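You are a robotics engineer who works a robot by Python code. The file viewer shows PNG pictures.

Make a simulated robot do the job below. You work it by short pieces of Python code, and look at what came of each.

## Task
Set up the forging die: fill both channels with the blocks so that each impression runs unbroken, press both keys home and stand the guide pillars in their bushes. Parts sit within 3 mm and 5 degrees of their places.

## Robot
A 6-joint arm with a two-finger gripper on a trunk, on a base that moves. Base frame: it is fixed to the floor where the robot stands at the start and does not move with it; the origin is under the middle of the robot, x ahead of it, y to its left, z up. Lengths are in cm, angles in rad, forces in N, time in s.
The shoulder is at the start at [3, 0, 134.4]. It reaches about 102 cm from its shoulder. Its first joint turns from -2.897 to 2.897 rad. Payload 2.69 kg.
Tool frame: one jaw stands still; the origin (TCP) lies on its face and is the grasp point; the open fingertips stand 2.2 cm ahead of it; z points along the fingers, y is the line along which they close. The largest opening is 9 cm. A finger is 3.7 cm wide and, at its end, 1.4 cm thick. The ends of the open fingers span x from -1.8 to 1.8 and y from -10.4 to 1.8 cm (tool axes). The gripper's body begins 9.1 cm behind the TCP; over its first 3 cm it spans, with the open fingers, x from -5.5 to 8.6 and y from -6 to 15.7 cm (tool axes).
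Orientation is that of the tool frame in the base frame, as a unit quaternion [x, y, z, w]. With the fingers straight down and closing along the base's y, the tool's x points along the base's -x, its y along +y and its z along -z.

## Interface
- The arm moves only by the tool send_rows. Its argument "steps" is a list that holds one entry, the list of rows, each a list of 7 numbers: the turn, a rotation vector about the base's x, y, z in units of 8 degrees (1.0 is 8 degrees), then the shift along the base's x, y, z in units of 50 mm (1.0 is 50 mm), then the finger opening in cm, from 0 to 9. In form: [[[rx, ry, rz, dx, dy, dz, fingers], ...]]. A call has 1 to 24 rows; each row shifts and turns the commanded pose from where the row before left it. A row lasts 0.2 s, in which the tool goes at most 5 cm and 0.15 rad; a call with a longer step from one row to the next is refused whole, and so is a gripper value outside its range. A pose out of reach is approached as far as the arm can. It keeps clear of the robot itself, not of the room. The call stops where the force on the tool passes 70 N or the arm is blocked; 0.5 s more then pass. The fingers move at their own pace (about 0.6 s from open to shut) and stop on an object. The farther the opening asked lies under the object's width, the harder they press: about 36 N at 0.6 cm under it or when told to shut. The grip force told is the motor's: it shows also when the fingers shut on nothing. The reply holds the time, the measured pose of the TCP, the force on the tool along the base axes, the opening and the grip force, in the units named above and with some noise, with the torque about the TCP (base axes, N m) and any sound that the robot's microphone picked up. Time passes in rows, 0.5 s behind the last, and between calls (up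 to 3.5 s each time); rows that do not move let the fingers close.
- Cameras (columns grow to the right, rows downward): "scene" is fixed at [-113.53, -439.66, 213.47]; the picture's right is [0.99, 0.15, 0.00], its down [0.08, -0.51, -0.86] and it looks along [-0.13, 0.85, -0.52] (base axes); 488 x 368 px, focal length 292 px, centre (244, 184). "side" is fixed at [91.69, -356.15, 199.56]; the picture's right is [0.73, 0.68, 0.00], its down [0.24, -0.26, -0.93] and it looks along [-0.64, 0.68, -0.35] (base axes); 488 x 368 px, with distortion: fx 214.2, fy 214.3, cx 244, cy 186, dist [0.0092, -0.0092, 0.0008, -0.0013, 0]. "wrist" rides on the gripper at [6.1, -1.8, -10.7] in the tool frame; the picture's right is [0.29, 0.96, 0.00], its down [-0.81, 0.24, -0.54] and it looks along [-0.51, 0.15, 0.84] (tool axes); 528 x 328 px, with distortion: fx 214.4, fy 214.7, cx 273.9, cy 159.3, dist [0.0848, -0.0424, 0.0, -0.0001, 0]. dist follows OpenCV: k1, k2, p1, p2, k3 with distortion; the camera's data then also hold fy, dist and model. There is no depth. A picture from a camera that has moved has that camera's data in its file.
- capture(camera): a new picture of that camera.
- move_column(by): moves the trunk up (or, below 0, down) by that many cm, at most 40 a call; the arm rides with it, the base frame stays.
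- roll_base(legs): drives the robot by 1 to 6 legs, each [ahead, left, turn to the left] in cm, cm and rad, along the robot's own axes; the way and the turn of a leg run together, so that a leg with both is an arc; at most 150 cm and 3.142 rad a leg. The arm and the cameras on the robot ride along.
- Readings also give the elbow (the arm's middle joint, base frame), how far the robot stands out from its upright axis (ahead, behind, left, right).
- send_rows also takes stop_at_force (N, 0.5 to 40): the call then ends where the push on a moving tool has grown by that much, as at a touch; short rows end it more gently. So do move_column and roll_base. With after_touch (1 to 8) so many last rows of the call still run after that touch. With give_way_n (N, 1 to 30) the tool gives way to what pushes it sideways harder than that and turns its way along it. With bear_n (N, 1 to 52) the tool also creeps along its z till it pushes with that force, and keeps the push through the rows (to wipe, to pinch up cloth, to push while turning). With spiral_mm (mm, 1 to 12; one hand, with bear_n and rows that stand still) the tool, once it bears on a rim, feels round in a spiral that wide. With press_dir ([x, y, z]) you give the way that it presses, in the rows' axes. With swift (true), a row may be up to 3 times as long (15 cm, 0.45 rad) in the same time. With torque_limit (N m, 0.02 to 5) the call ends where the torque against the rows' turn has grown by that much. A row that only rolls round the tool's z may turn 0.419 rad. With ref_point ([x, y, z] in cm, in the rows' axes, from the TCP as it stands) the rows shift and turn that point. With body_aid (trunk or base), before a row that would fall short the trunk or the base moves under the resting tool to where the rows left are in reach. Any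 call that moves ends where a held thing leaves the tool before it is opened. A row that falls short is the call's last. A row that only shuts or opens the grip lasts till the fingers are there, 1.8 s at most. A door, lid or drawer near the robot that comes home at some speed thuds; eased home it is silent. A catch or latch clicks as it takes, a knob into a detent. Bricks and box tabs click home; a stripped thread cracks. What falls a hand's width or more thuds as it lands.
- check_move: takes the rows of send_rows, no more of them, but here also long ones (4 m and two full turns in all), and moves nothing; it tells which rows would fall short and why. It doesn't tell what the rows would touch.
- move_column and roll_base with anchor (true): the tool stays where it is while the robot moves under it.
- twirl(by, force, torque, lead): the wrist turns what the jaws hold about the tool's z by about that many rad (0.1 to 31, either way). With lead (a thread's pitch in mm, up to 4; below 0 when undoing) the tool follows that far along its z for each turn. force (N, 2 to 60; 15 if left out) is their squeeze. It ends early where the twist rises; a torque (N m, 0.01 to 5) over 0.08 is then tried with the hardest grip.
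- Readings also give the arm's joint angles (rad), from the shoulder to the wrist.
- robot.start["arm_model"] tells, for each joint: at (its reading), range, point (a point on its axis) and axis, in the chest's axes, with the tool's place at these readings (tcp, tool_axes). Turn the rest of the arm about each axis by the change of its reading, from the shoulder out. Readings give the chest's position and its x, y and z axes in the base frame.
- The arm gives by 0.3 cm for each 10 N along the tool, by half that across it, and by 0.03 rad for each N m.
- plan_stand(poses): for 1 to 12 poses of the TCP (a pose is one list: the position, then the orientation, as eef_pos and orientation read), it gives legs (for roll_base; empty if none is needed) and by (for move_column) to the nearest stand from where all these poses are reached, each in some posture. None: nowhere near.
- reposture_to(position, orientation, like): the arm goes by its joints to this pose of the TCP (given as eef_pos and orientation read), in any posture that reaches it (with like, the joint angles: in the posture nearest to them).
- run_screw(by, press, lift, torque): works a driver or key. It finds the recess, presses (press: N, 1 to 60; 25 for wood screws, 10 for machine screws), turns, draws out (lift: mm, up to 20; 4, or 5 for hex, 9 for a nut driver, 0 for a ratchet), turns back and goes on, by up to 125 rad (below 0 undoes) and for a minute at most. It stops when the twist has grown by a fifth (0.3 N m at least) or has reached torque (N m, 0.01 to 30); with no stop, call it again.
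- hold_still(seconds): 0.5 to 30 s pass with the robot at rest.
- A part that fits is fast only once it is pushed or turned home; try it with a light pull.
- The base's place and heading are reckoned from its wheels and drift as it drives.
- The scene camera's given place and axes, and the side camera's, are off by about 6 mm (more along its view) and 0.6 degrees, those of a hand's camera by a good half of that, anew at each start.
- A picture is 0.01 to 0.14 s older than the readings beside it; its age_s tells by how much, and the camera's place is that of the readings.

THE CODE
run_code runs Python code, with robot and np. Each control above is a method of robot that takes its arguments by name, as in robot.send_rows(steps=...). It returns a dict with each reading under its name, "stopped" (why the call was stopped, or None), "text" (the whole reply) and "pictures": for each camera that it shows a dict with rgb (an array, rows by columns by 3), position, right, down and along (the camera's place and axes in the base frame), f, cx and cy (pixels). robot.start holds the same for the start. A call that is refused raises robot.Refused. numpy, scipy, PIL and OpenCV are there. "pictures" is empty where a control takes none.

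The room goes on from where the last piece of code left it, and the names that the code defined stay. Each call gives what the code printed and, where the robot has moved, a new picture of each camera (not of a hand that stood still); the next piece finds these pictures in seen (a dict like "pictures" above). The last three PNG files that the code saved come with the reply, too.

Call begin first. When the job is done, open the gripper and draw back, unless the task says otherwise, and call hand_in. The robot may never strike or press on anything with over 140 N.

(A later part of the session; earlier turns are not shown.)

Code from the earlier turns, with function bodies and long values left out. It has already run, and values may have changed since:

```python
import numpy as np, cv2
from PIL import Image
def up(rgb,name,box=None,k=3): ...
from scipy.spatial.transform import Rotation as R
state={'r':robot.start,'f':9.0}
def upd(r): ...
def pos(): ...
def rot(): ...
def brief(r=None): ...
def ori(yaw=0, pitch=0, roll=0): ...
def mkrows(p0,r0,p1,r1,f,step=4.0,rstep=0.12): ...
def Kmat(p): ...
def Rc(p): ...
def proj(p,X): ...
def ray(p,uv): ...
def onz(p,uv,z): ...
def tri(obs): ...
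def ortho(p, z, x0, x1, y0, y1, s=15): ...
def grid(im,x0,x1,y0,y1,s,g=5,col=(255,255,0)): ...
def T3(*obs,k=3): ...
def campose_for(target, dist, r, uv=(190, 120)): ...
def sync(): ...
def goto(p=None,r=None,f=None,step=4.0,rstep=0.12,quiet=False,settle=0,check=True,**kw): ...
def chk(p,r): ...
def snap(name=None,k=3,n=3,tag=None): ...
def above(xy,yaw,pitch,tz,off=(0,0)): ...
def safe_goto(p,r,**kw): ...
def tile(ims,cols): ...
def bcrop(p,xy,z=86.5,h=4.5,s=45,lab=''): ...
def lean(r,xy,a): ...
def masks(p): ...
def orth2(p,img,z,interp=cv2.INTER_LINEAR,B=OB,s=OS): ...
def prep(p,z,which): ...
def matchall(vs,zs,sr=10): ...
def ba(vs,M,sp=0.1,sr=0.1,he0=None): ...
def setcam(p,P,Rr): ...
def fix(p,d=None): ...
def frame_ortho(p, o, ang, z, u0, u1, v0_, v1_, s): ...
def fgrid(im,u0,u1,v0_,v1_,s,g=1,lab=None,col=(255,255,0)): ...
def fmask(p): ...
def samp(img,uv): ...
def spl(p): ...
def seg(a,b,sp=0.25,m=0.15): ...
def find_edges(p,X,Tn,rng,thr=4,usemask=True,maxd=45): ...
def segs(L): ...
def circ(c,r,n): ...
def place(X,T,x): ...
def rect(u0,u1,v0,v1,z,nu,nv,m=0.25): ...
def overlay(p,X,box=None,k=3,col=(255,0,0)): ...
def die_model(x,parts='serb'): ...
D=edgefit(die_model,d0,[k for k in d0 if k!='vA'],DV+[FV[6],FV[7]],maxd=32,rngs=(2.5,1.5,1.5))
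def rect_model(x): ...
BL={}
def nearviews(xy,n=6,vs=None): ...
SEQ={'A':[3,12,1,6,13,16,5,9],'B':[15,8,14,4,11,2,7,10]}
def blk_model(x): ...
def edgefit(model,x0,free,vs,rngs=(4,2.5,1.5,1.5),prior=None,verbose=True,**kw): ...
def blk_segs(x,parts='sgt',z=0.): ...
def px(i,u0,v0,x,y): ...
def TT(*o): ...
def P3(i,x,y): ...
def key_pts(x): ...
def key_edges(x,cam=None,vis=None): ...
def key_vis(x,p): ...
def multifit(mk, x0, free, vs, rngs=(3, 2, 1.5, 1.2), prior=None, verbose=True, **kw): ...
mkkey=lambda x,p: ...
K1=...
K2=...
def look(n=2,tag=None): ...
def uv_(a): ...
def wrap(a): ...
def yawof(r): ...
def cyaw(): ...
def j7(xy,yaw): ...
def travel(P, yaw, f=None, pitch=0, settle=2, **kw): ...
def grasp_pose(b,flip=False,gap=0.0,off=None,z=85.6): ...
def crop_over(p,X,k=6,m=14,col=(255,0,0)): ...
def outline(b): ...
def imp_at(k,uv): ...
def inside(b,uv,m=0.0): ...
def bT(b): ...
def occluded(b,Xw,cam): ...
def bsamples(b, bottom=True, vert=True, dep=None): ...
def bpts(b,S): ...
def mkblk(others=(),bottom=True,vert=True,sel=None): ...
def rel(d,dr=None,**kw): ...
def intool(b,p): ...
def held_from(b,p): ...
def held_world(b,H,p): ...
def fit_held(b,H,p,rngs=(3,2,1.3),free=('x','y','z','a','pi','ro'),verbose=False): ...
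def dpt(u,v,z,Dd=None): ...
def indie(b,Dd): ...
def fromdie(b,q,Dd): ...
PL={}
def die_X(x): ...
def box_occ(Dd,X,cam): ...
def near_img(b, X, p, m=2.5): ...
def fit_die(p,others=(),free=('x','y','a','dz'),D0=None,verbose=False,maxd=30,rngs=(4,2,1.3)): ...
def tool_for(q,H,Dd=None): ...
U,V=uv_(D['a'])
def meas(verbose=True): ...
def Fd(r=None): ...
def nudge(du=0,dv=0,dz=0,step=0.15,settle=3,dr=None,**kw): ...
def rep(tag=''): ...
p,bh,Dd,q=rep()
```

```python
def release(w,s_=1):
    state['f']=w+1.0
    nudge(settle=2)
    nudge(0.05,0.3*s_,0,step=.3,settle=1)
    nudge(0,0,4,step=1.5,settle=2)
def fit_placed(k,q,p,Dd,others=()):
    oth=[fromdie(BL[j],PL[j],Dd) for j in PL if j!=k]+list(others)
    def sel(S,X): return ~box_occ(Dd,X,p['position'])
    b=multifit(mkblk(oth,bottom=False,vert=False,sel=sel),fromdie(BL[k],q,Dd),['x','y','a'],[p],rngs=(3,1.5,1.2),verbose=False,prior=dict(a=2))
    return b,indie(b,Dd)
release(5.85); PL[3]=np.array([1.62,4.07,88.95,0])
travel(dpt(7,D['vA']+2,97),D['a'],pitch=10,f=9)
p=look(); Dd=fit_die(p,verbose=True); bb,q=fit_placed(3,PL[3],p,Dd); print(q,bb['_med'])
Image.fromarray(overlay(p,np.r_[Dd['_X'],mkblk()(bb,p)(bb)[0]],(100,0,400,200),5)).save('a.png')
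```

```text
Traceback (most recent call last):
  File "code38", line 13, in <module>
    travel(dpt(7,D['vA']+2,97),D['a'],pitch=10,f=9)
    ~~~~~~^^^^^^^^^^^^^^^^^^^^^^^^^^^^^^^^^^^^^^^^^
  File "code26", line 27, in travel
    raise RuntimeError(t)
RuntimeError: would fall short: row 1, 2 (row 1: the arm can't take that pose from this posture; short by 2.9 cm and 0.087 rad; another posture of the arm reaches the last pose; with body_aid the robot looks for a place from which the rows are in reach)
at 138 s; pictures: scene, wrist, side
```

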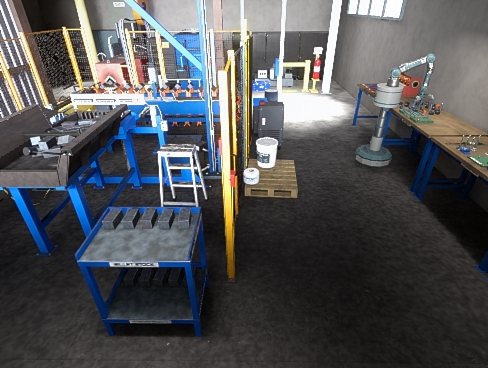

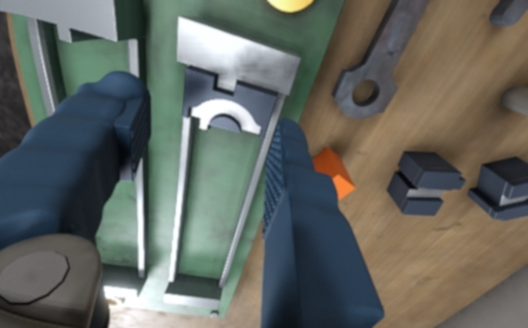

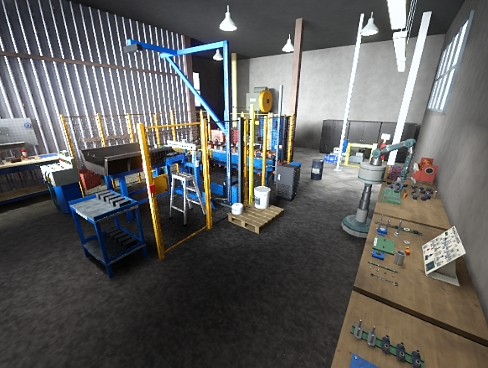

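```python
print(state['r']['joint angles'])
travel(dpt(7,D['vA']+2,94),D['a'],f=9); print(state['r']['joint angles'])
p=look(); Dd=fit_die(p,verbose=True); bb,q=fit_placed(3,PL[3],p,Dd); print(q,bb['_med'])
Image.fromarray(overlay(p,np.r_[Dd['_X'],mkblk()(bb,p)(bb)[0]],(100,0,400,200),5)).save('a.png')
for u in (2,8,15,25):
    print(u,chk(dpt(u,D['vB']+2.6,89),ori(D['a']))['text'])
```

```text
[0.223, 0.97, 0.0, 2.194, 0.031, -0.03, 1.173]
[0.34, 0.935, 0.0, 2.196, -0.052, 0.003, 1.136]
{'x': 52.97, 'y': -3.58, 'a': -81.61, 'dz': 0.03, '_med': 0.25, '_n': 107}
[ 1.61  3.98 88.95  0.32] 0.14107656770290145
2 every row is in reach
8 every row is in reach
15 every row is in reach
25 every row is in reach
at 139 s; pictures: scene, wrist, side, a.png
```

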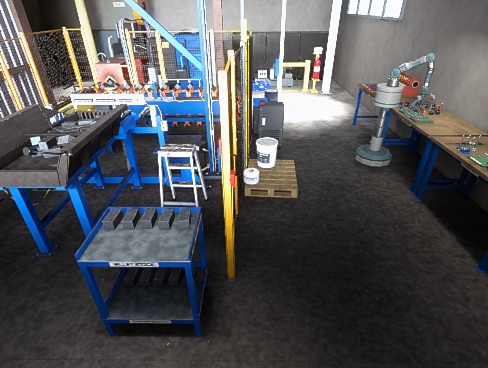

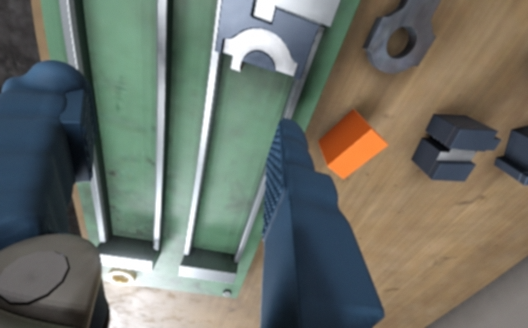

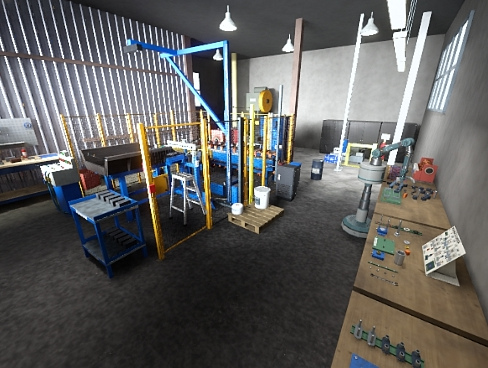

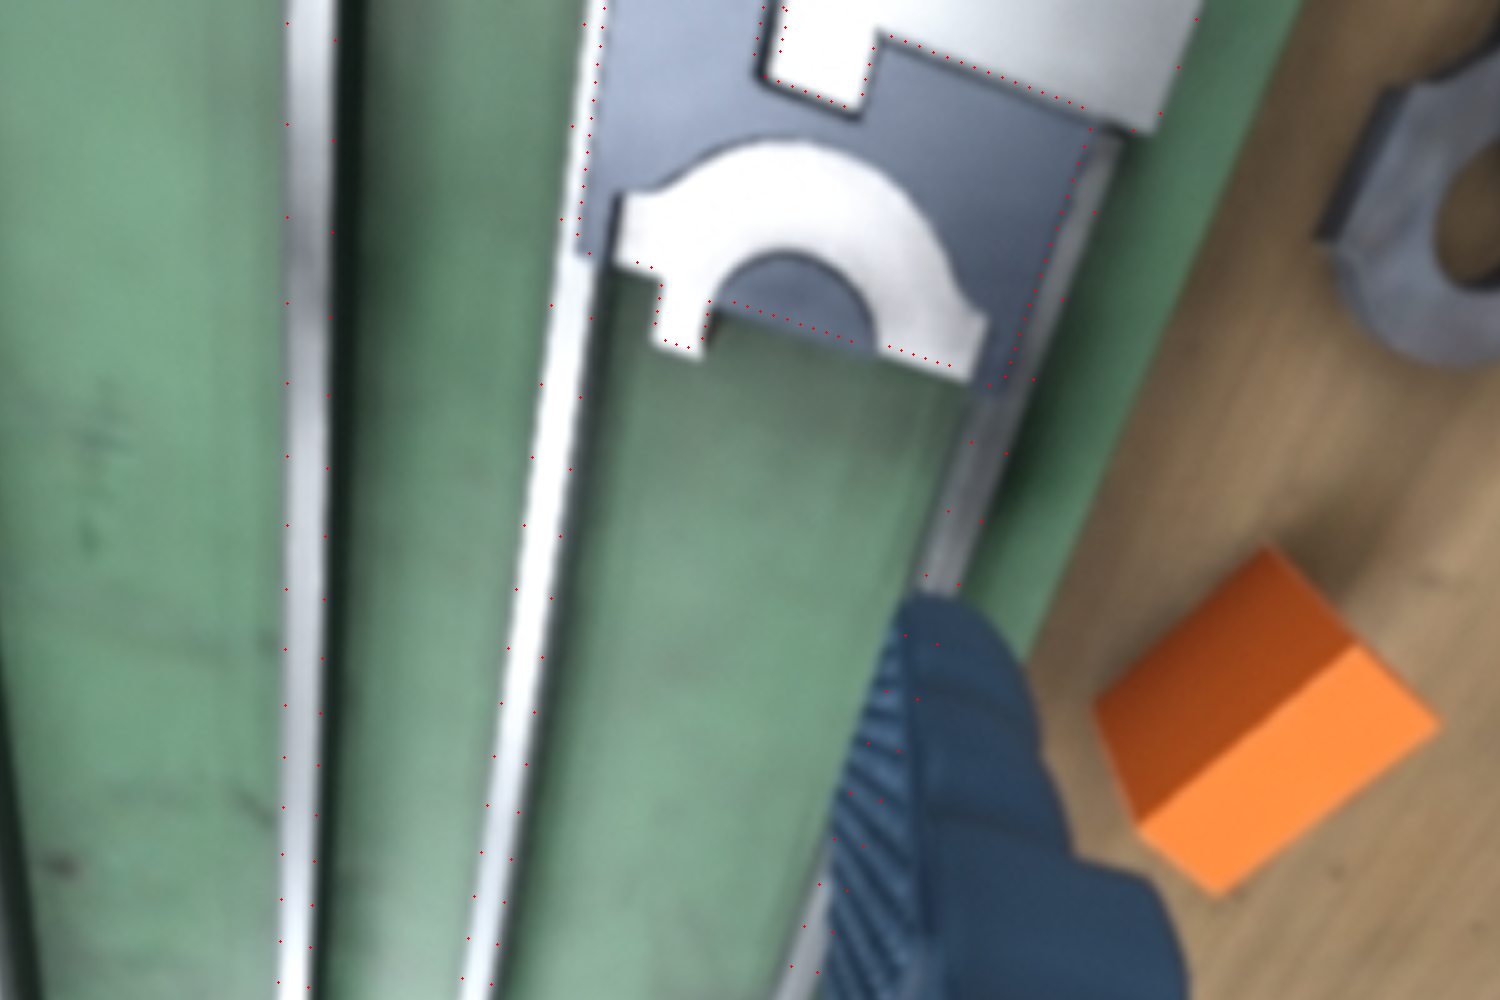

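```python
PIL_={1:np.array([80.95,4.75]),2:np.array([98.3,13.05])}
LOOSE=set(BL)-{3}; KEYS={1:K1,2:K2}
def clearance(P,yaw,f,skip=None):
    U,V=uv_(yaw); pts=[]
    for du in np.linspace(-1.9,1.9,9):
        for dv in list(np.linspace(0,2.4,5))+list(np.linspace(-f-1.9,-f,5)): pts.append(P+U*du+V*dv)
    pts=np.array(pts)[:,:2]; out={}
    def rd(o,l0,l1,w):
        U,V=uv_(o['a']); d=pts-[o['x'],o['y']]; u=d@U[:2]; v=d@V[:2]
        return np.hypot(np.maximum(0,np.maximum(u-l1,l0-u)),np.maximum(0,abs(v)-w)).min()
    for k in LOOSE:
        if k!=skip: o=BL[k]; out[k]=rd(o,-o['l']/2,o['l']/2+.8,o['w']/2)
    for k,o in KEYS.items():
        if 'K%d'%k!=skip: out['K%d'%k]=rd(o,-1.2,1.2,2.5)
    for k,c in PIL_.items():
        if 'P%d'%k!=skip: out['P%d'%k]=np.linalg.norm(pts-c,axis=1).min()-1.3
    # wall: back edge of bench
    n=np.array([np.cos(np.radians(8.6)),np.sin(np.radians(8.6))]); w0=n@[107.6,-0.75]
    out['wall']=w0-max(n@(P+U*a+V*b_)[:2] for a in(-8.6,5.5) for b_ in (-6,15.7))
    return sorted([(round(float(v),1),k) for k,v in out.items()],key=lambda t:t[0])[:3]
for c in 'AB':
    for k in SEQ[c]:
        if k in LOOSE:
            s_=''
            for flip in (False,True):
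                P,yaw=grasp_pose(BL[k],flip,gap=.35); s_+='  flip%d j7 %4.0f %s'%(flip,wrap(j7(P,yaw)),clearance(P,yaw,BL[k]['w']+1.5,k))
            print(k,s_)
def others_of(k): 
    b=BL[k]; return [BL[q] for q in LOOSE if q!=k and np.hypot(BL[q]['x']-b['x'],BL[q]['y']-b['y'])<12]
def hover(k,flip=False,hz=93.0,tz=99.5):
    b=BL[k]; P,yaw=grasp_pose(b,flip,gap=.4)
    c=state['cp']
    if c[2]<tz-.5: travel([c[0],c[1],tz],cyaw(),settle=0)
    travel([P[0],P[1],tz],yaw,f=b['w']+1.6,settle=0); travel([P[0],P[1],hz],yaw)
    p=look(); b2=multifit(mkblk(others_of(k)),b,['x','y','a'],[p],rngs=(4,2,1.5),verbose=False)
    print('hover fit',np.array([b2['x']-b['x'],b2['y']-b['y'],b2['a']-b['a']]),'med %.2f n %d'%(b2['_med'],b2['_n']))
    return p,b2
def grab(k,p,b2,flip=False,lift=99.5):
    b=BL[k]; P,yaw=grasp_pose(b2,flip,gap=0.35); d=P-p['TP']
    assert np.hypot(d[0],d[1])<1.0
    dy=wrap(yaw-yawof(p['TR']))
    rel([d[0],d[1],d[2]+3.5],dr=R.from_euler('z',dy,degrees=True),quiet=True)
    r=rel([0,0,-3.5],step=1,stop_at_force=6,settle=2,quiet=True); assert not r['stopped']
    p=look(); b3=multifit(mkblk(others_of(k)),b2,['x','y','a'],[p],rngs=(4,2,1.5),verbose=False)
    P,yaw=grasp_pose(b3,flip,gap=0.08); d=P-p['TP']; print('at depth',d,wrap(yaw-yawof(p['TR'])))
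    assert np.linalg.norm(d)<0.8
    rel(d,settle=1,quiet=True)
    rel([0,0,0],f=b['w']+.4,settle=1,quiet=True); r=rel([0,0,0],f=b['w']-.9,settle=3,quiet=True)
    print('width',r['width'],'grip',r['grip_force'],r['ft_force']); assert abs(r['width']-b['w'])<.4
    p=look(); b3.update(pi=0,ro=0)
    b4=multifit(mkblk(others_of(k)),b3,['x','y','a'],[p],rngs=(4,2,1.3),verbose=False); H=held_from(b4,p); print('closed',*intool(b4,p),'med %.2f'%b4['_med'])
    LOOSE.discard(k)
    rel([0,0,1.5],step=0.7,quiet=True); r=rel([0,0,3],step=1.5,settle=3,quiet=True); print('F',r['ft_force'],'w',r['width'])
    p=look(); b5,H2=fit_held(b4,H,p,free=('x','y','a'))
    b6,H3=fit_held(b5,H2,p)
    Image.fromarray(overlay(p,mkblk()(b5,p)(b5)[0],(100,20,380,220),4)).save('held.png')
    travel([state['cp'][0],state['cp'][1],lift],cyaw(),settle=0)
    return H2
p,b2=hover(12); H=grab(12,p,b2)
```

```text
12   flip0 j7 -139 [(2.8, 13), (4.5, 11), (6.5, 9)]  flip1 j7   45 [(2.8, 13), (3.9, 'wall'), (4.7, 11)]
1   flip0 j7   94 [(2.3, 4), (10.1, 2), (10.8, 6)]  flip1 j7  -85 [(2.0, 4), (10.2, 2), (10.8, 6)]
6   flip0 j7   26 [(2.3, 4), (2.6, 7), (6.4, 5)]  flip1 j7 -162 [(2.0, 4), (2.4, 7), (6.7, 5)]
13   flip0 j7  105 [(-5.9, 'wall'), (1.2, 'K2'), (2.3, 12)]  flip1 j7  -74 [(0.9, 'K2'), (2.3, 12), (2.7, 'P2')]
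16   flip0 j7  -29 [(4.0, 'P1'), (4.9, 15), (7.1, 'K1')]  flip1 j7  146 [(3.8, 'P1'), (5.3, 15), (7.3, 'K1')]
5   flip0 j7  140 [(3.4, 2), (7.9, 6), (16.8, 4)]  flip1 j7  -31 [(3.7, 2), (8.0, 6), (17.1, 4)]
9   flip0 j7   98 [(0.2, 10), (0.5, 'wall'), (0.6, 8)]  flip1 j7  -81 [(0.0, 10), (0.9, 8), (7.3, 11)]
15   flip0 j7  130 [(2.4, 'wall'), (3.4, 'P1'), (3.5, 16)]  flip1 j7  -46 [(3.5, 16), (3.7, 'P1'), (5.5, 14)]
8   flip0 j7 -166 [(3.9, 9), (5.2, 7), (9.6, 12)]  flip1 j7   19 [(3.9, 9), (5.2, 7), (9.4, 12)]
14   flip0 j7  -30 [(3.7, 13), (4.9, 15), (6.0, 'P2')]  flip1 j7  146 [(-1.4, 'wall'), (3.4, 13), (4.9, 15)]
4   flip0 j7    8 [(1.7, 6), (2.8, 7), (4.9, 1)]  flip1 j7 -179 [(2.0, 6), (2.9, 7), (4.9, 1)]
11   flip0 j7  -86 [(2.4, 'wall'), (3.9, 12), (5.1, 10)]  flip1 j7   94 [(-12.3, 'wall'), (3.6, 12), (5.4, 10)]
2   flip0 j7 -135 [(6.8, 5), (7.3, 6), (9.4, 1)]  flip1 j7   53 [(7.0, 5), (7.5, 6), (9.6, 1)]
7   flip0 j7  -65 [(1.6, 4), (2.4, 8), (4.3, 6)]  flip1 j7  113 [(1.3, 4), (2.7, 8), (4.3, 6)]
10   flip0 j7  133 [(-9.5, 'wall'), (0.5, 9), (2.7, 11)]  flip1 j7  -44 [(0.8, 9), (2.5, 11), (6.0, 'wall')]
hover fit [-0.1   0.04  0.07] med 0.27 n 150
pos [83.73 23.65 89.02] err [ 0.13  0.46 -0.16] rerr [-0.52  0.34 -0.05] F [-0.6, 0.9, 0.8] T [0.01, -0.05, -0.03] w 7.4 g 0.0 stop None
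at depth [ 0.02  0.36 -0.04] -0.3460118151007521
width 5.87 grip 35.6 [0.5, -0.7, 0.4]
closed [ 0.23 -2.95 -0.26] [-0.35  0.39 -0.29] med 0.25
F [0.7, 0.4, -6.2] w 5.87
held [ 0.22 -2.94 -0.26] [-0.21  0.39 -0.29] med 0.29 n 107
held [ 0.28 -2.88 -0.45] [-0.14  0.4  -0.81] med 0.10 n 105
at 159 s; pictures: scene, wrist, side, held.png
```

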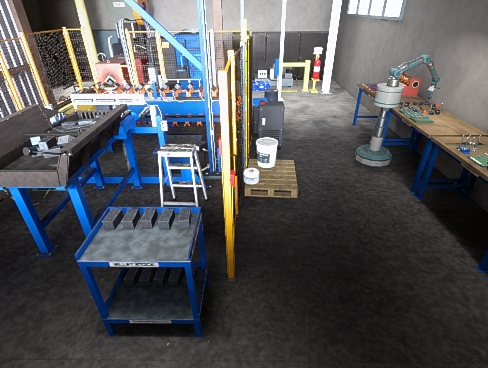

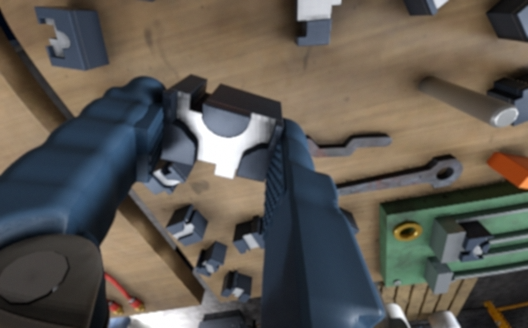

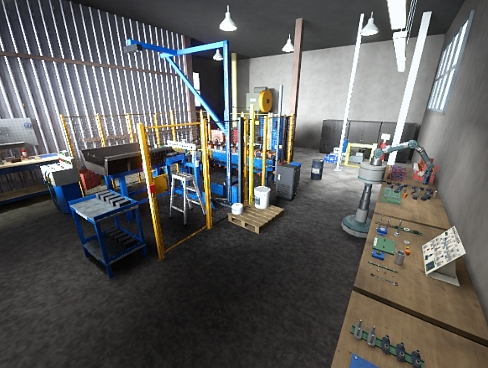

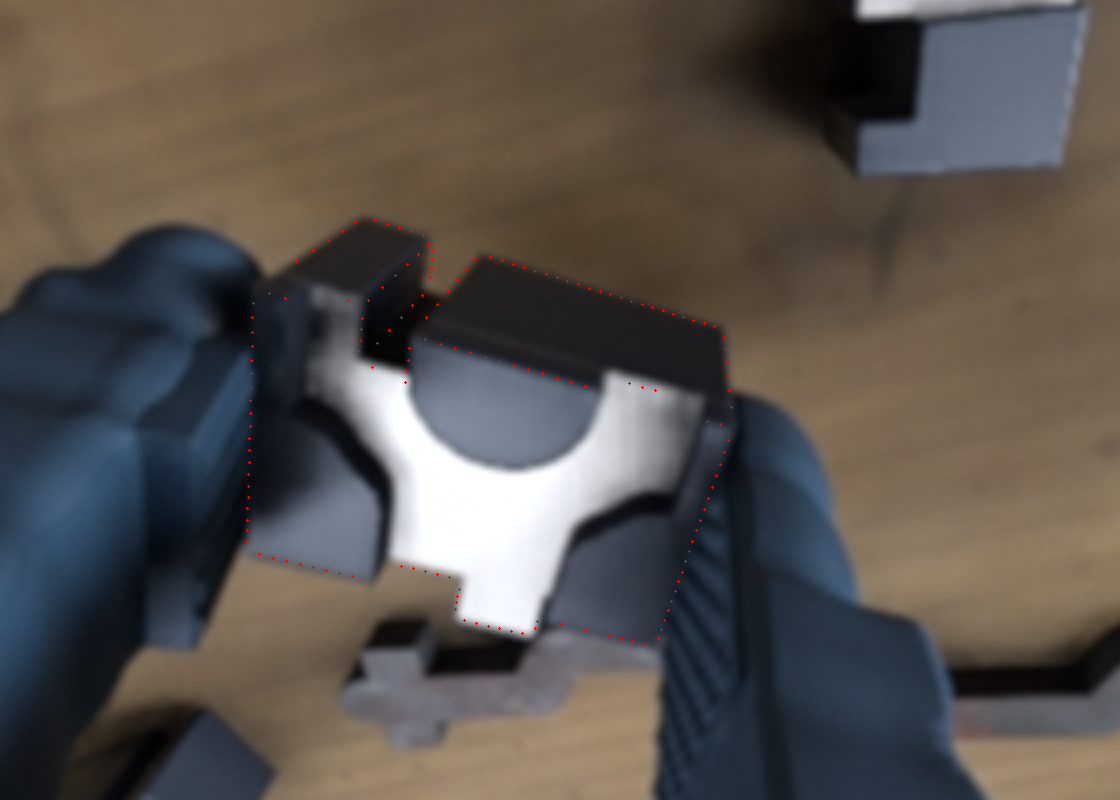

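```python
for k in BL:
    BL[k]['l']+=0.06; BL[k]['w']=5.83 if BL[k]['c']=='A' else 5.23
PL[3][0]=1.68
S_={}
def prev_of(k):
    b=BL[k]; return SEQ[b['c']][b['i']-1] if b['i'] else None
def measure(k,H,n=1,show=None):
    b=BL[k]; p=look(n=n); bh=held_world(b,H,p); Dd=fit_die(p,[bh],rngs=(3,1.5)); q=indie(bh,Dd); j=prev_of(k)
    X=[Dd['_X']]
    if j is None: tu=b['l']/2; tv=D['v'+b['c']]+D['t'+b['c']]; qj=None; med=Dd['_med']
    else:
        o=BL[j]; oth=[fromdie(BL[m],PL[m],Dd) for m in PL if m!=j]
        def sel(S,X): return ~box_occ(Dd,X,p['position'])&~near_img(bh,X,p,2)&((S[:,0]<len(outline(o))-5))
        mk=mkblk(oth,bottom=False,vert=False,sel=sel)
        bj=multifit(mk,fromdie(o,PL[j],Dd),['x','y','a'],[p],rngs=(3,1.5,1.2),verbose=False,prior=dict(a=1,x=.5,y=.5)); qj=indie(bj,Dd); med=bj['_med']
        a=np.radians(qj[3]); tu=qj[0]+o['l']/2+b['l']/2; tv=qj[1]+o['tv']+np.sin(a)*(o['l']/2+.8)
        X.append(mk(bj,p)(bj)[0])
    gv=q[1]+b['gv']-np.sin(np.radians(q[3]))*b['l']/2
    m=dict(p=p,Dd=Dd,q=q,qj=qj,gap=q[0]-tu,dv=gv-tv,bh=bh)
    print('  q',q,'prev',qj,'gap %.2f dv %.3f'%(m['gap'],m['dv']),'F',Fd(),'med %.2f'%med,'STOP' if state['r']['stopped'] else '')
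    if show:
        X.append(mkblk(bottom=False,vert=False)(bh,p)(bh)[0]); Image.fromarray(overlay(p,np.concatenate(X),(100,0,380,200),4)).save(show)
    return m
def bring(k,H,flip=False,gap=1.35,tz=99.5):
    b=BL[k]; j=prev_of(k); u0=(PL[j][0]+BL[j]['l']/2 if j else 0)+b['l']/2; v0=D['v'+b['c']]
    yaw=D['a']+(180 if flip else 0)
    P,r=tool_for([u0+gap,v0,93.6,0],H); yaw=yawof(r)
    travel([P[0],P[1],tz],yaw,settle=0); travel(P,yaw)
    m=measure(k,H); q=m['q']
    nudge(u0+gap-q[0],v0-q[1],90.6-q[2],step=1.2,dr=R.from_euler('z',-q[3],degrees=True),settle=1,stop_at_force=5); assert not state['r']['stopped']
    m=measure(k,H); q=m['q']
    nudge(0,-np.clip(m['dv'],-.3,.3)*0.8,89.2-q[2],step=.5,settle=2,stop_at_force=4)
    return measure(k,H,show='a.png')
m=bring(12,H)
```

```text
q [ 6.31  4.09 93.38  0.27] prev [ 1.7   4.   88.95 -0.18] gap 1.09 dv 0.093 F [-0.4   0.06 -7.4 ] med 0.12 
  q [ 6.48  4.06 90.63 -0.17] prev [ 1.67  4.05 88.95  0.02] gap 1.29 dv 0.016 F [-0.41 -0.75 -5.5 ] med 0.07 
  q [ 6.53  4.13 89.16 -0.15] prev [ 1.72  4.04 88.95  0.03] gap 1.30 dv 0.090 F [ 0.22 -0.54 -6.5 ] med 0.22
at 173 s; pictures: scene, wrist, side, a.png
```

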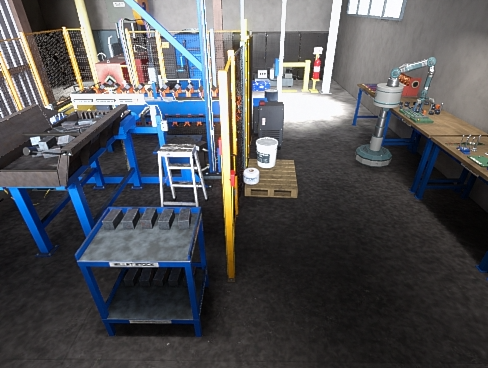

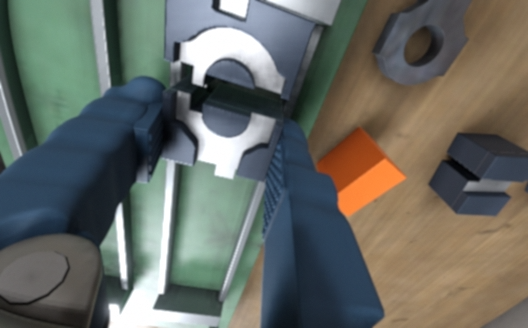

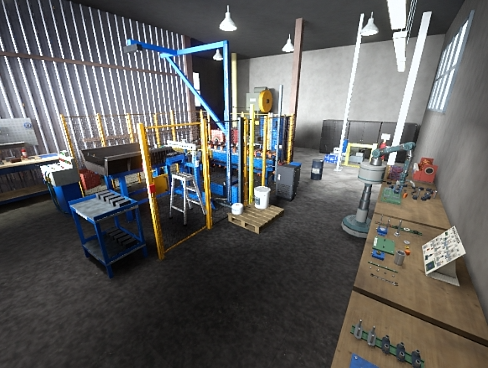

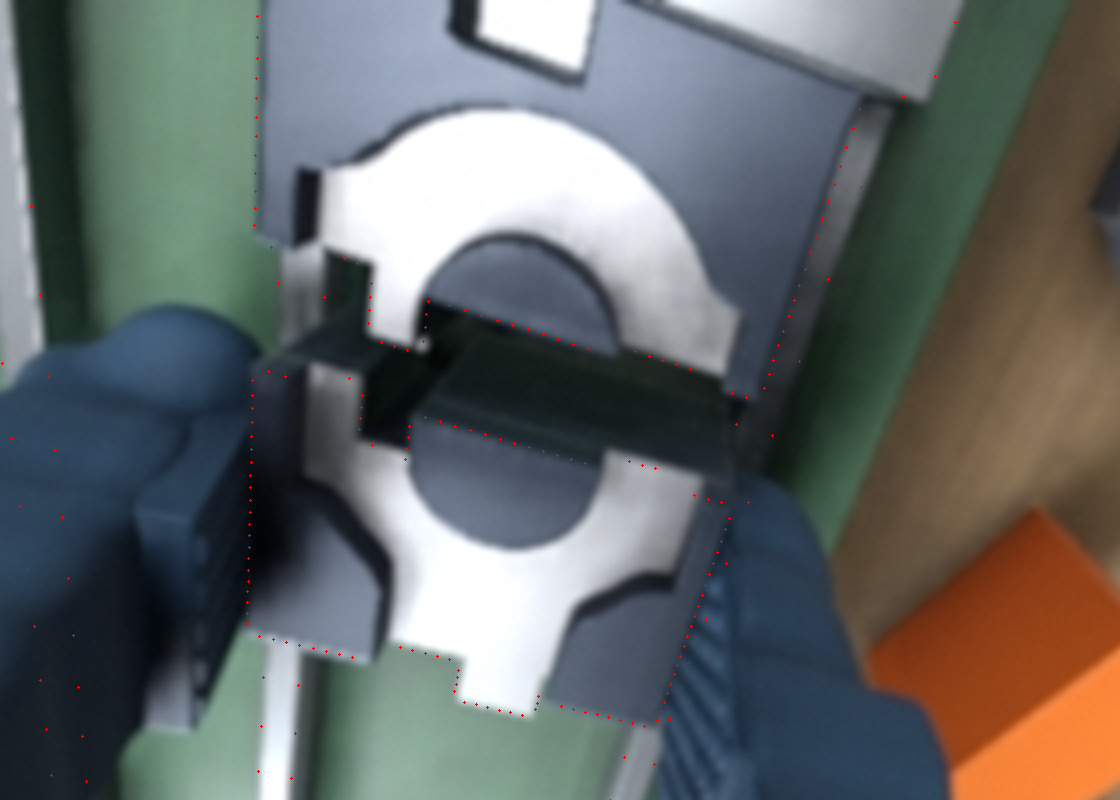

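```python
def engage(k,H,m,bias=0.02,sgn=1):
    if m['gap']>1.0:
        nudge(0.95-m['gap'],-0.7*(m['dv']-bias),stop_at_force=5,settle=2); m=measure(k,H)
    for it in range(3):
        if abs(m['dv']-bias)<0.045: break
        nudge(0,-np.clip(m['dv']-bias,-.15,.15)*0.8,settle=2); m=measure(k,H)
    offs=[0,-.07,.07,-.13,.13,-.2,.2]; tried=[]
    for it in range(14):
        r=nudge(-max(0.2,min(0.45,m['gap']-0.4)),0,step=.12,stop_at_force=5,settle=2); m=measure(k,H)
        if m['gap']<0.58: return m
        if not r['stopped'] and Fd()[0]<2.5: continue
        tried.append(m['dv'])
        tgt=next((bias+o for o in offs if min(abs(bias+o-t) for t in tried)>0.035),None)
        if tgt is None: break
        print('  butted; try',tgt)
        for it2 in range(3):
            nudge(0.03 if (it2==0 and Fd()[0]>3) else 0,np.clip(tgt-m['dv'],-.15,.15),settle=2); m=measure(k,H)
            if abs(m['dv']-tgt)<0.035 or m['gap']<0.62: break
    raise RuntimeError('not engaged')
def seat(k,H,m,push=7):
    F=Fd(); dv=np.clip(F[1]*0.012,-.06,.06) if abs(F[1])>1.5 else 0
    nudge(-(m['gap']-0.2),dv,stop_at_force=8,settle=2); m=measure(k,H)
    nudge(0,0,88.88-m['q'][2],step=.1,stop_at_force=6,settle=2); m=measure(k,H)
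    for it in range(3):
        r=nudge(-max(0.25,m['gap']+0.2),0,step=.1,stop_at_force=push,settle=2); m=measure(k,H,show='a.png')
        if r['stopped'] and m['gap']<0.15: break
    return m
m=engage(12,H,m); m=seat(12,H,m)
```

```text
q [ 6.24  4.11 89.2  -0.15] prev [ 1.72  4.05 88.95 -0.08] gap 1.00 dv 0.070 F [ 0.15 -0.33 -6.3 ] med 0.12 
  q [ 6.24  4.1  89.2  -0.13] prev [ 1.71  4.05 88.95 -0.06] gap 1.01 dv 0.065 F [-0.08  0.82 -6.5 ] med 0.12 
  q [ 6.22  4.02 89.18 -0.11] prev [ 1.72  4.05 88.95 -0.11] gap 0.98 dv -0.026 F [-0.59  0.79 -6.3 ] med 0.14 
  q [ 6.19  4.02 89.15 -0.09] prev [ 1.71  4.05 88.95 -0.05] gap 0.96 dv -0.031 F [-0.68  0.91 -5.8 ] med 0.15 
  q [ 5.76  4.01 89.21 -0.11] prev [ 1.71  4.05 88.95 -0.21] gap 0.53 dv -0.030 F [-0.31  1.36 -6.4 ] med 0.13 
  q [ 5.47  4.   89.19 -0.06] prev [ 1.71  4.04 88.95 -0.2 ] gap 0.24 dv -0.039 F [ 0.92  2.8  -7.  ] med 0.12 
  q [ 5.4   4.   88.99 -0.09] prev [ 1.7   4.05 88.95 -0.09] gap 0.18 dv -0.046 F [-0.07  4.36 -4.6 ] med 0.19 
  q [ 5.19  4.   89.01 -0.1 ] prev [ 1.71  4.06 88.95  0.3 ] gap -0.04 dv -0.064 F [-0.08  0.11 -6.6 ] med 0.11 STOP
at 182 s; pictures: scene, wrist, side, a.png
```

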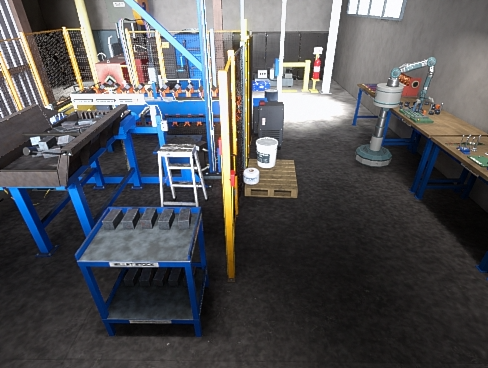

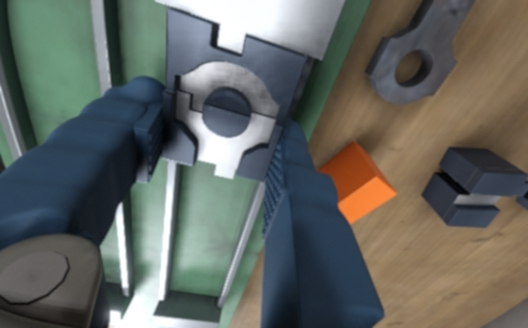

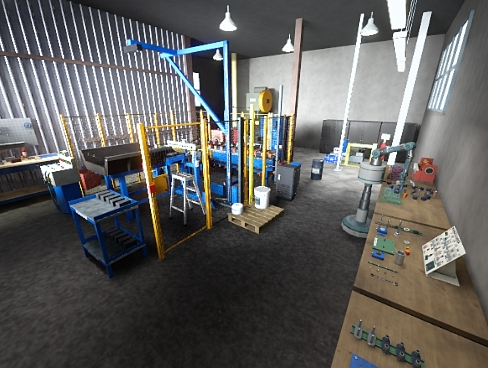

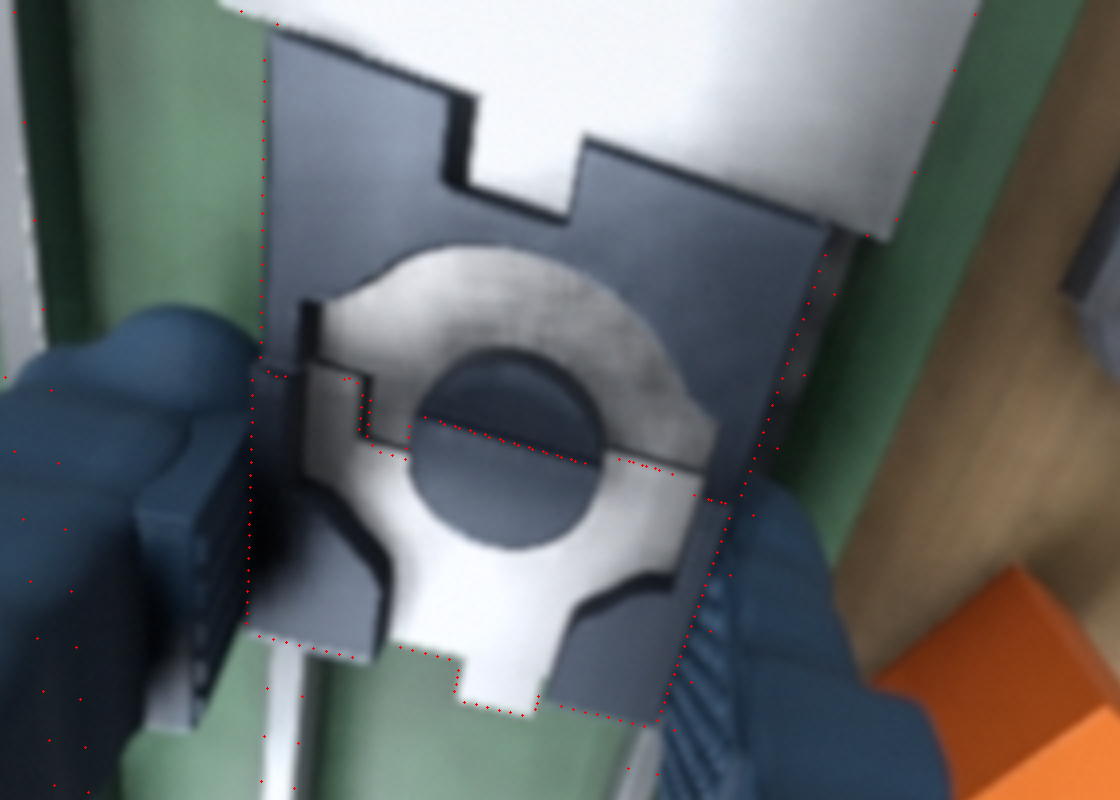

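```python
def setdown(k,H):
    for it in range(4):
        r=nudge(0,0,-.2,step=.07,stop_at_force=7,settle=3)
        if r['stopped'] or Fd()[2]>-1.5: break
    return measure(k,H)
def check_placed(k,show='b.png'):
    b=BL[k]; travel(dpt(PL[k][0]+b['l']/2+4.0,D['v'+b['c']]+2.2,94),D['a'],f=8)
    p=look(); Dd=fit_die(p); o=b
    oth=[fromdie(BL[m],PL[m],Dd) for m in PL if m!=k]
    def sel(S,X): return ~box_occ(Dd,X,p['position'])&((S[:,0]<len(outline(o))-5))
    mk=mkblk(oth,bottom=False,vert=False,sel=sel)
    bj=multifit(mk,fromdie(o,PL[k],Dd),['x','y','a'],[p],rngs=(3,1.5,1.2),verbose=False,prior=dict(a=2,x=.5,y=.5)); q=indie(bj,Dd)
    nom=sum(BL[j]['l'] for j in SEQ[b['c']][:b['i']])+b['l']/2
    print('placed',k,q,'nominal u %.2f v %.2f'%(nom,D['v'+b['c']]),'med %.2f'%bj['_med']); PL[k]=q
    if show: Image.fromarray(overlay(p,np.r_[Dd['_X'],mk(bj,p)(bj)[0]],(100,0,380,200),4)).save(show)
def finish(k,H,flip=False):
    m=setdown(k,H); q=m['q'].copy(); q[2]=88.95; PL[k]=q
    release(state['r']['width'],-1 if flip else 1)
finish(12,H); check_placed(12)
```

```text
q [ 5.18  4.06 88.77 -0.07] prev [ 1.65  4.09 88.95  1.16] gap 0.01 dv -0.067 F [1.56 0.28 0.4 ] med 0.21 
placed 12 [ 5.08  4.08 88.95  0.42] nominal u 5.14 v 4.05 med 0.19
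at 190 s; pictures: scene, wrist, side, b.png
```

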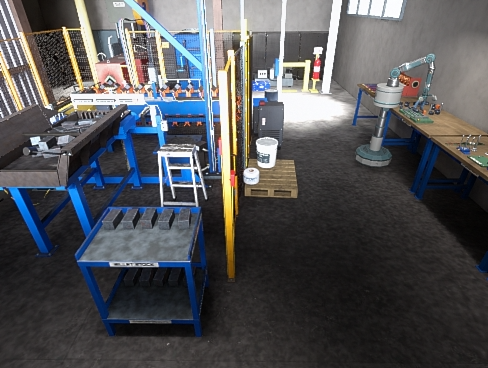

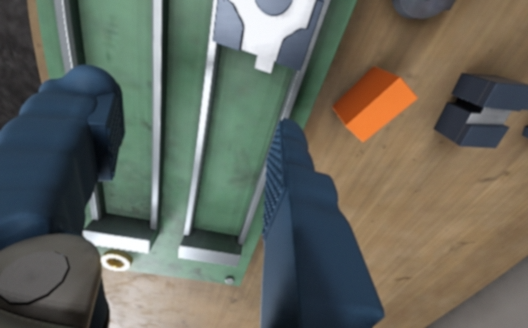

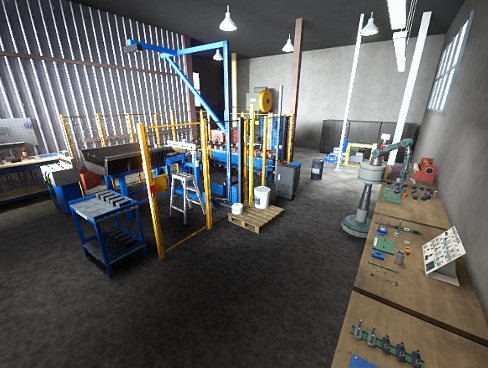

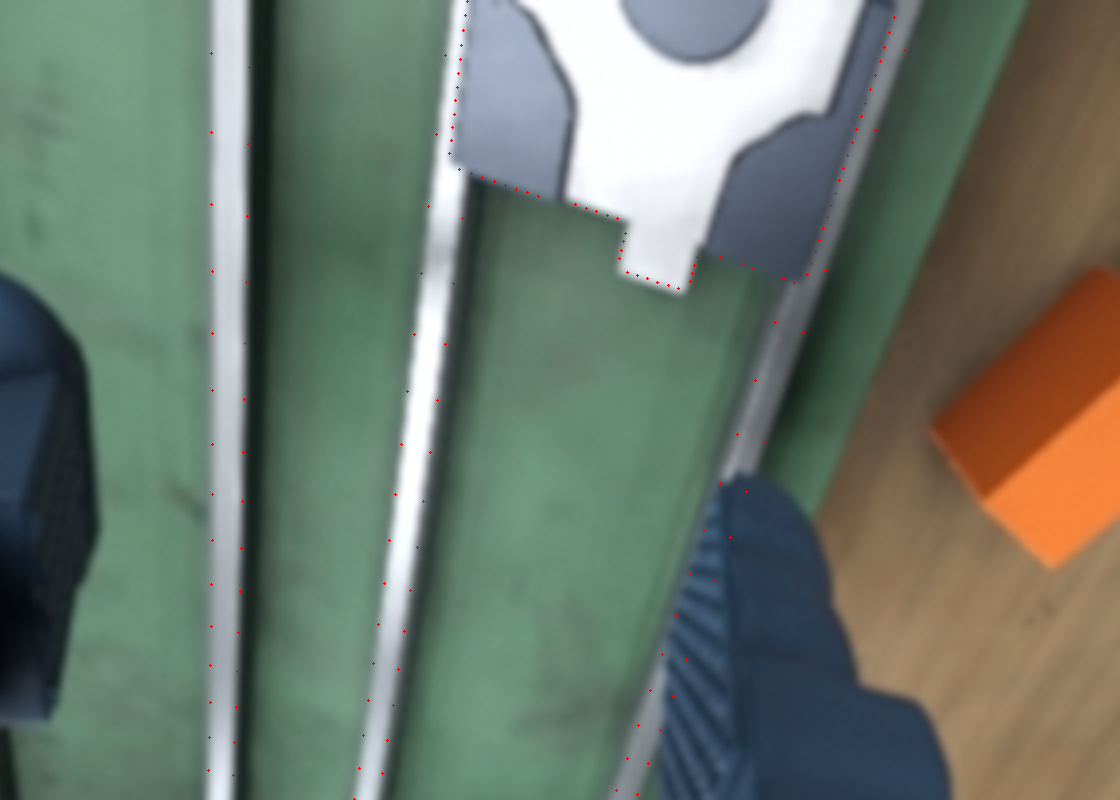

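```python
def grab(k,p,b2,flip=False,lift=99.5,off=None):
    b=BL[k]; P,yaw=grasp_pose(b2,flip,gap=0.35,off=off); d=P-p['TP']
    assert np.hypot(d[0],d[1])<1.0
    dy=wrap(yaw-yawof(p['TR']))
    rel([d[0],d[1],d[2]+3.5],dr=R.from_euler('z',dy,degrees=True),quiet=True,settle=1)
    p=look(n=1); b2=multifit(mkblk(others_of(k)),b2,['x','y','a'],[p],rngs=(4,2,1.5),verbose=False)
    P,yaw=grasp_pose(b2,flip,gap=0.35,off=off); d=P-p['TP']; assert np.hypot(d[0],d[1])<1.0
    if np.hypot(d[0],d[1])>0.12: rel([d[0],d[1],0],quiet=True)
    r=rel([0,0,d[2]],step=1,stop_at_force=6,settle=2,quiet=True); assert not r['stopped']
    p=look(); b3=multifit(mkblk(others_of(k)),b2,['x','y','a'],[p],rngs=(4,2,1.5),verbose=False)
    P,yaw=grasp_pose(b3,flip,gap=0.08,off=off); d=P-p['TP']; print('at depth',d,wrap(yaw-yawof(p['TR'])))
    assert np.linalg.norm(d)<0.8
    rel(d,settle=1,quiet=True)
    rel([0,0,0],f=b['w']+.35,settle=1,quiet=True); r=rel([0,0,0],f=b['w']-.95,settle=3,quiet=True)
    print('width',r['width'],'grip',r['grip_force'],r['ft_force']); assert abs(r['width']-b['w'])<.4
    p=look(); b3.update(pi=0,ro=0)
    b4=multifit(mkblk(others_of(k)),b3,['x','y','a'],[p],rngs=(4,2,1.3),verbose=False); H=held_from(b4,p); print('closed',*intool(b4,p),'med %.2f'%b4['_med'])
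    LOOSE.discard(k)
    rel([0,0,1.5],step=0.7,quiet=True); r=rel([0,0,3],step=1.5,settle=3,quiet=True); print('F',r['ft_force'],'w',r['width'])
    p=look(); b5,H2=fit_held(b4,H,p,free=('x','y','z','a'))
    b6,H3=fit_held(b5,H2,p)
    Image.fromarray(overlay(p,mkblk()(b5,p)(b5)[0],(100,20,380,220),4)).save('held.png')
    travel([state['cp'][0],state['cp'][1],lift],cyaw(),settle=0)
    return H2
def seat(k,H,m,push=7):
    F=Fd(); dv=np.clip(F[1]*0.015,-.07,.07) if abs(F[1])>1.5 else 0
    nudge(-(m['gap']-0.25),dv,stop_at_force=8,settle=2); m=measure(k,H)
    nudge(0,0,min(0,89.0-m['q'][2]),step=.1,stop_at_force=6,settle=2); m=measure(k,H)
    for it in range(3):
        r=nudge(-max(0.3,m['gap']+0.25),0,step=.1,stop_at_force=push,settle=2); m=measure(k,H,show='a.png')
        if r['stopped'] and m['gap']<0.15: break
    return m
p,b2=hover(1,tz=96); H=grab(1,p,b2,lift=95); m=bring(1,H,tz=95)
```

```text
hover fit [0.01 0.06 0.33] med 0.23 n 155
at depth [ 0.02 -0.27  0.07] -0.008888740474219503
width 5.84 grip 35.0 [0.0, -0.3, 0.0]
closed [ 0.5  -2.92 -0.27] [ 0.12  0.07 -0.18] med 0.23
F [0.0, 0.3, -3.5] w 5.84
held [ 0.49 -2.93 -0.24] [ 0.15  0.07 -0.18] med 0.15 n 117
held [ 0.5  -2.89 -0.24] [-0.26 -0.28 -1.02] med 0.17 n 122
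  q [ 9.73  4.24 93.6   0.21] prev [ 5.03  4.18 88.95 -1.04] gap 1.34 dv 0.106 F [-0.47  0.27 -5.2 ] med 0.36 
  q [ 9.94  3.98 90.53 -0.24] prev [ 5.03  4.09 88.95  0.45] gap 1.55 dv -0.126 F [ 0.24  0.27 -5.5 ] med 0.14 
  q [ 9.96  4.11 89.22 -0.25] prev [ 5.    4.1  88.95  0.55] gap 1.59 dv -0.013 F [-0.95  0.44 -4.  ] med 0.28
at 213 s; pictures: scene, wrist, side, held.png, a.png
```

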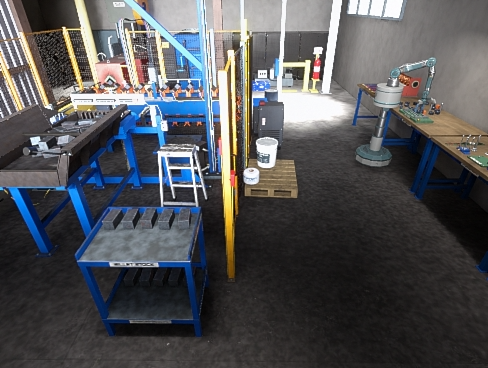

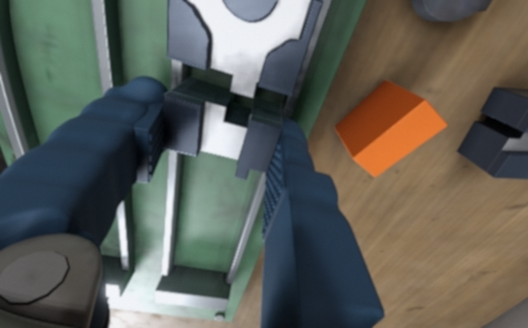

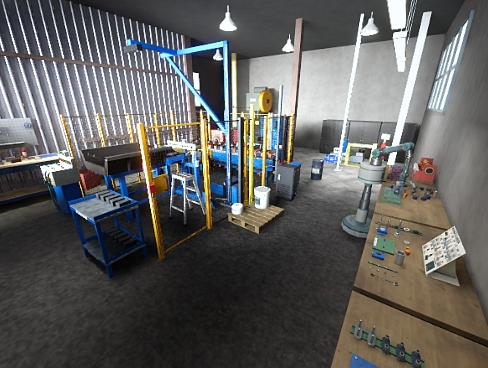

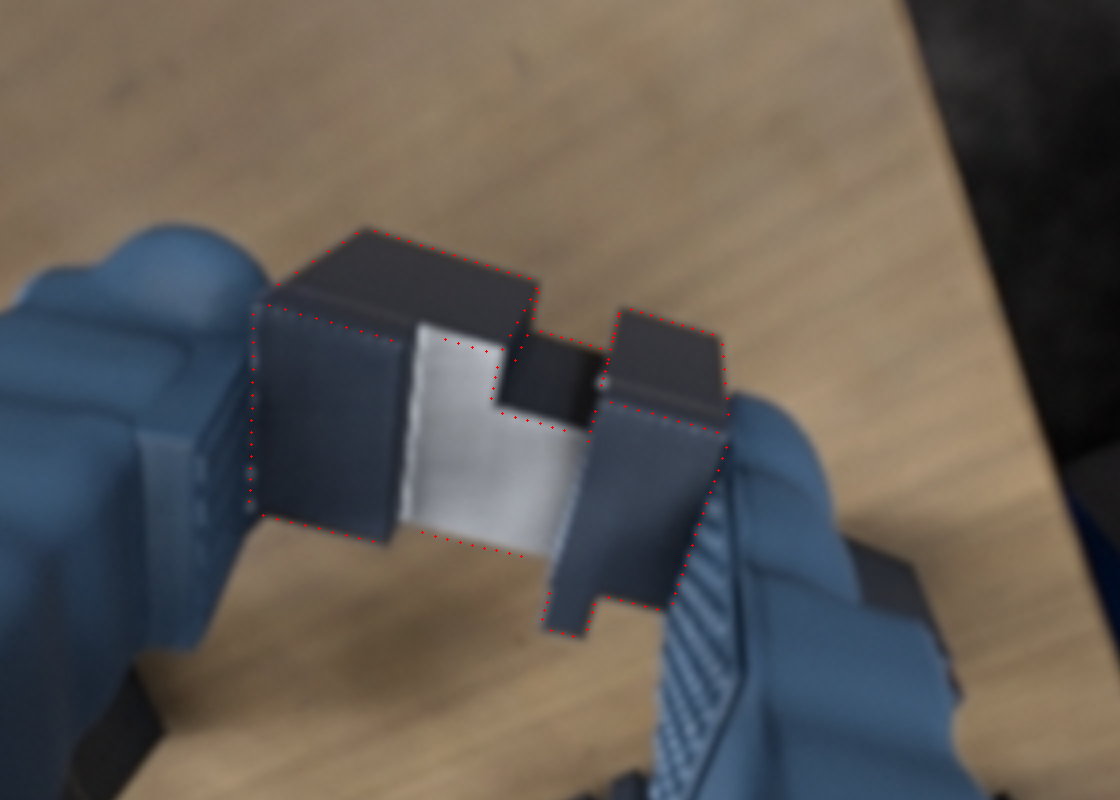

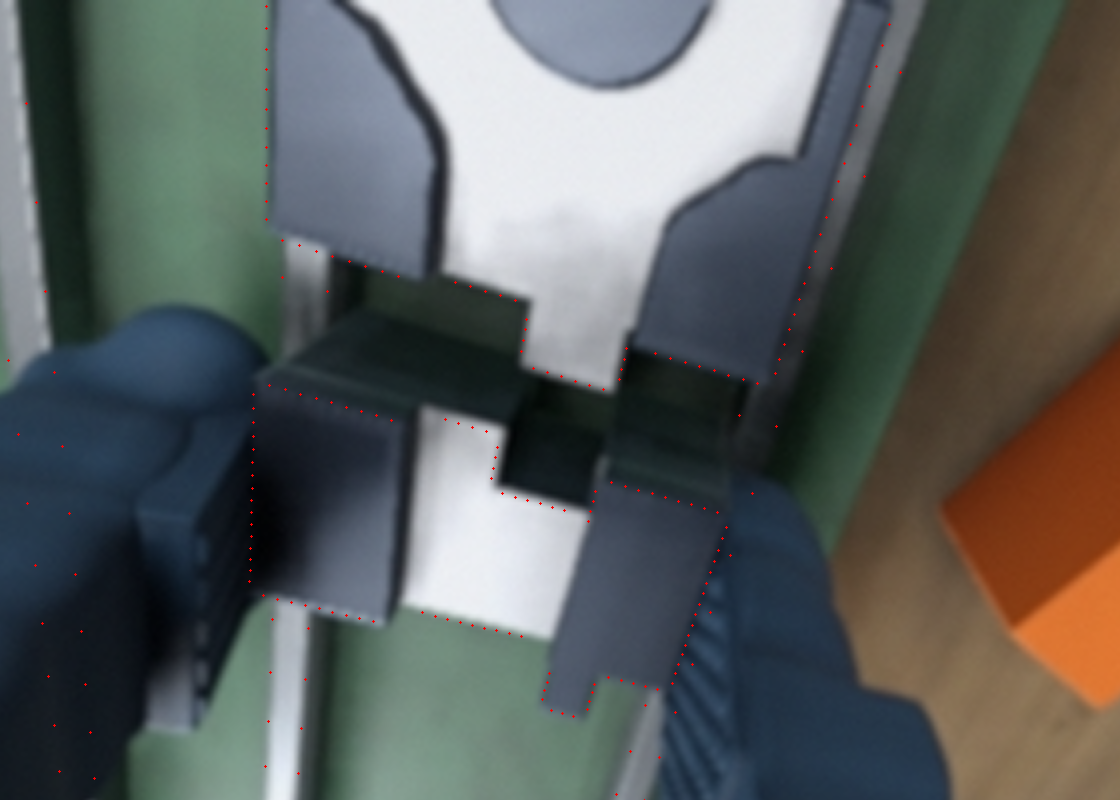

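```python
m=engage(1,H,m,bias=0.0); m=seat(1,H,m); finish(1,H); check_placed(1)
```

```text
q [ 9.36  4.08 89.21 -0.23] prev [ 5.04  4.1  88.95  0.37] gap 0.95 dv -0.033 F [ 0.62 -0.6  -5.2 ] med 0.18 
  q [ 8.95  4.09 89.17 -0.23] prev [ 5.03  4.1  88.95  0.41] gap 0.55 dv -0.021 F [ 0.06  1.1  -4.8 ] med 0.18 
  q [ 8.65  4.12 89.15 -0.22] prev [ 5.05  4.11 88.95  0.22] gap 0.25 dv 0.008 F [ 0.45 -0.37 -4.8 ] med 0.18 
  q [ 8.63  4.12 89.02 -0.23] prev [ 5.09  4.11 88.95 -0.05] gap 0.18 dv 0.023 F [ 0.06  0.4  -4.8 ] med 0.18 
  q [ 8.44  4.12 89.06  0.08] prev [ 5.11  4.1  88.95 -0.34] gap -0.04 dv 0.039 F [ 2.17 -1.73 -5.7 ] med 0.19 STOP
  q [ 8.41  4.12 88.84 -0.15] prev [ 5.02  4.1  88.95 -0.75] gap 0.03 dv 0.057 F [-0.77  0.92  0.2 ] med 0.31 
placed 1 [ 8.48  4.11 88.95 -0.05] nominal u 8.51 v 4.05 med 0.11
at 227 s; pictures: scene, wrist, side, a.png, b.png
```

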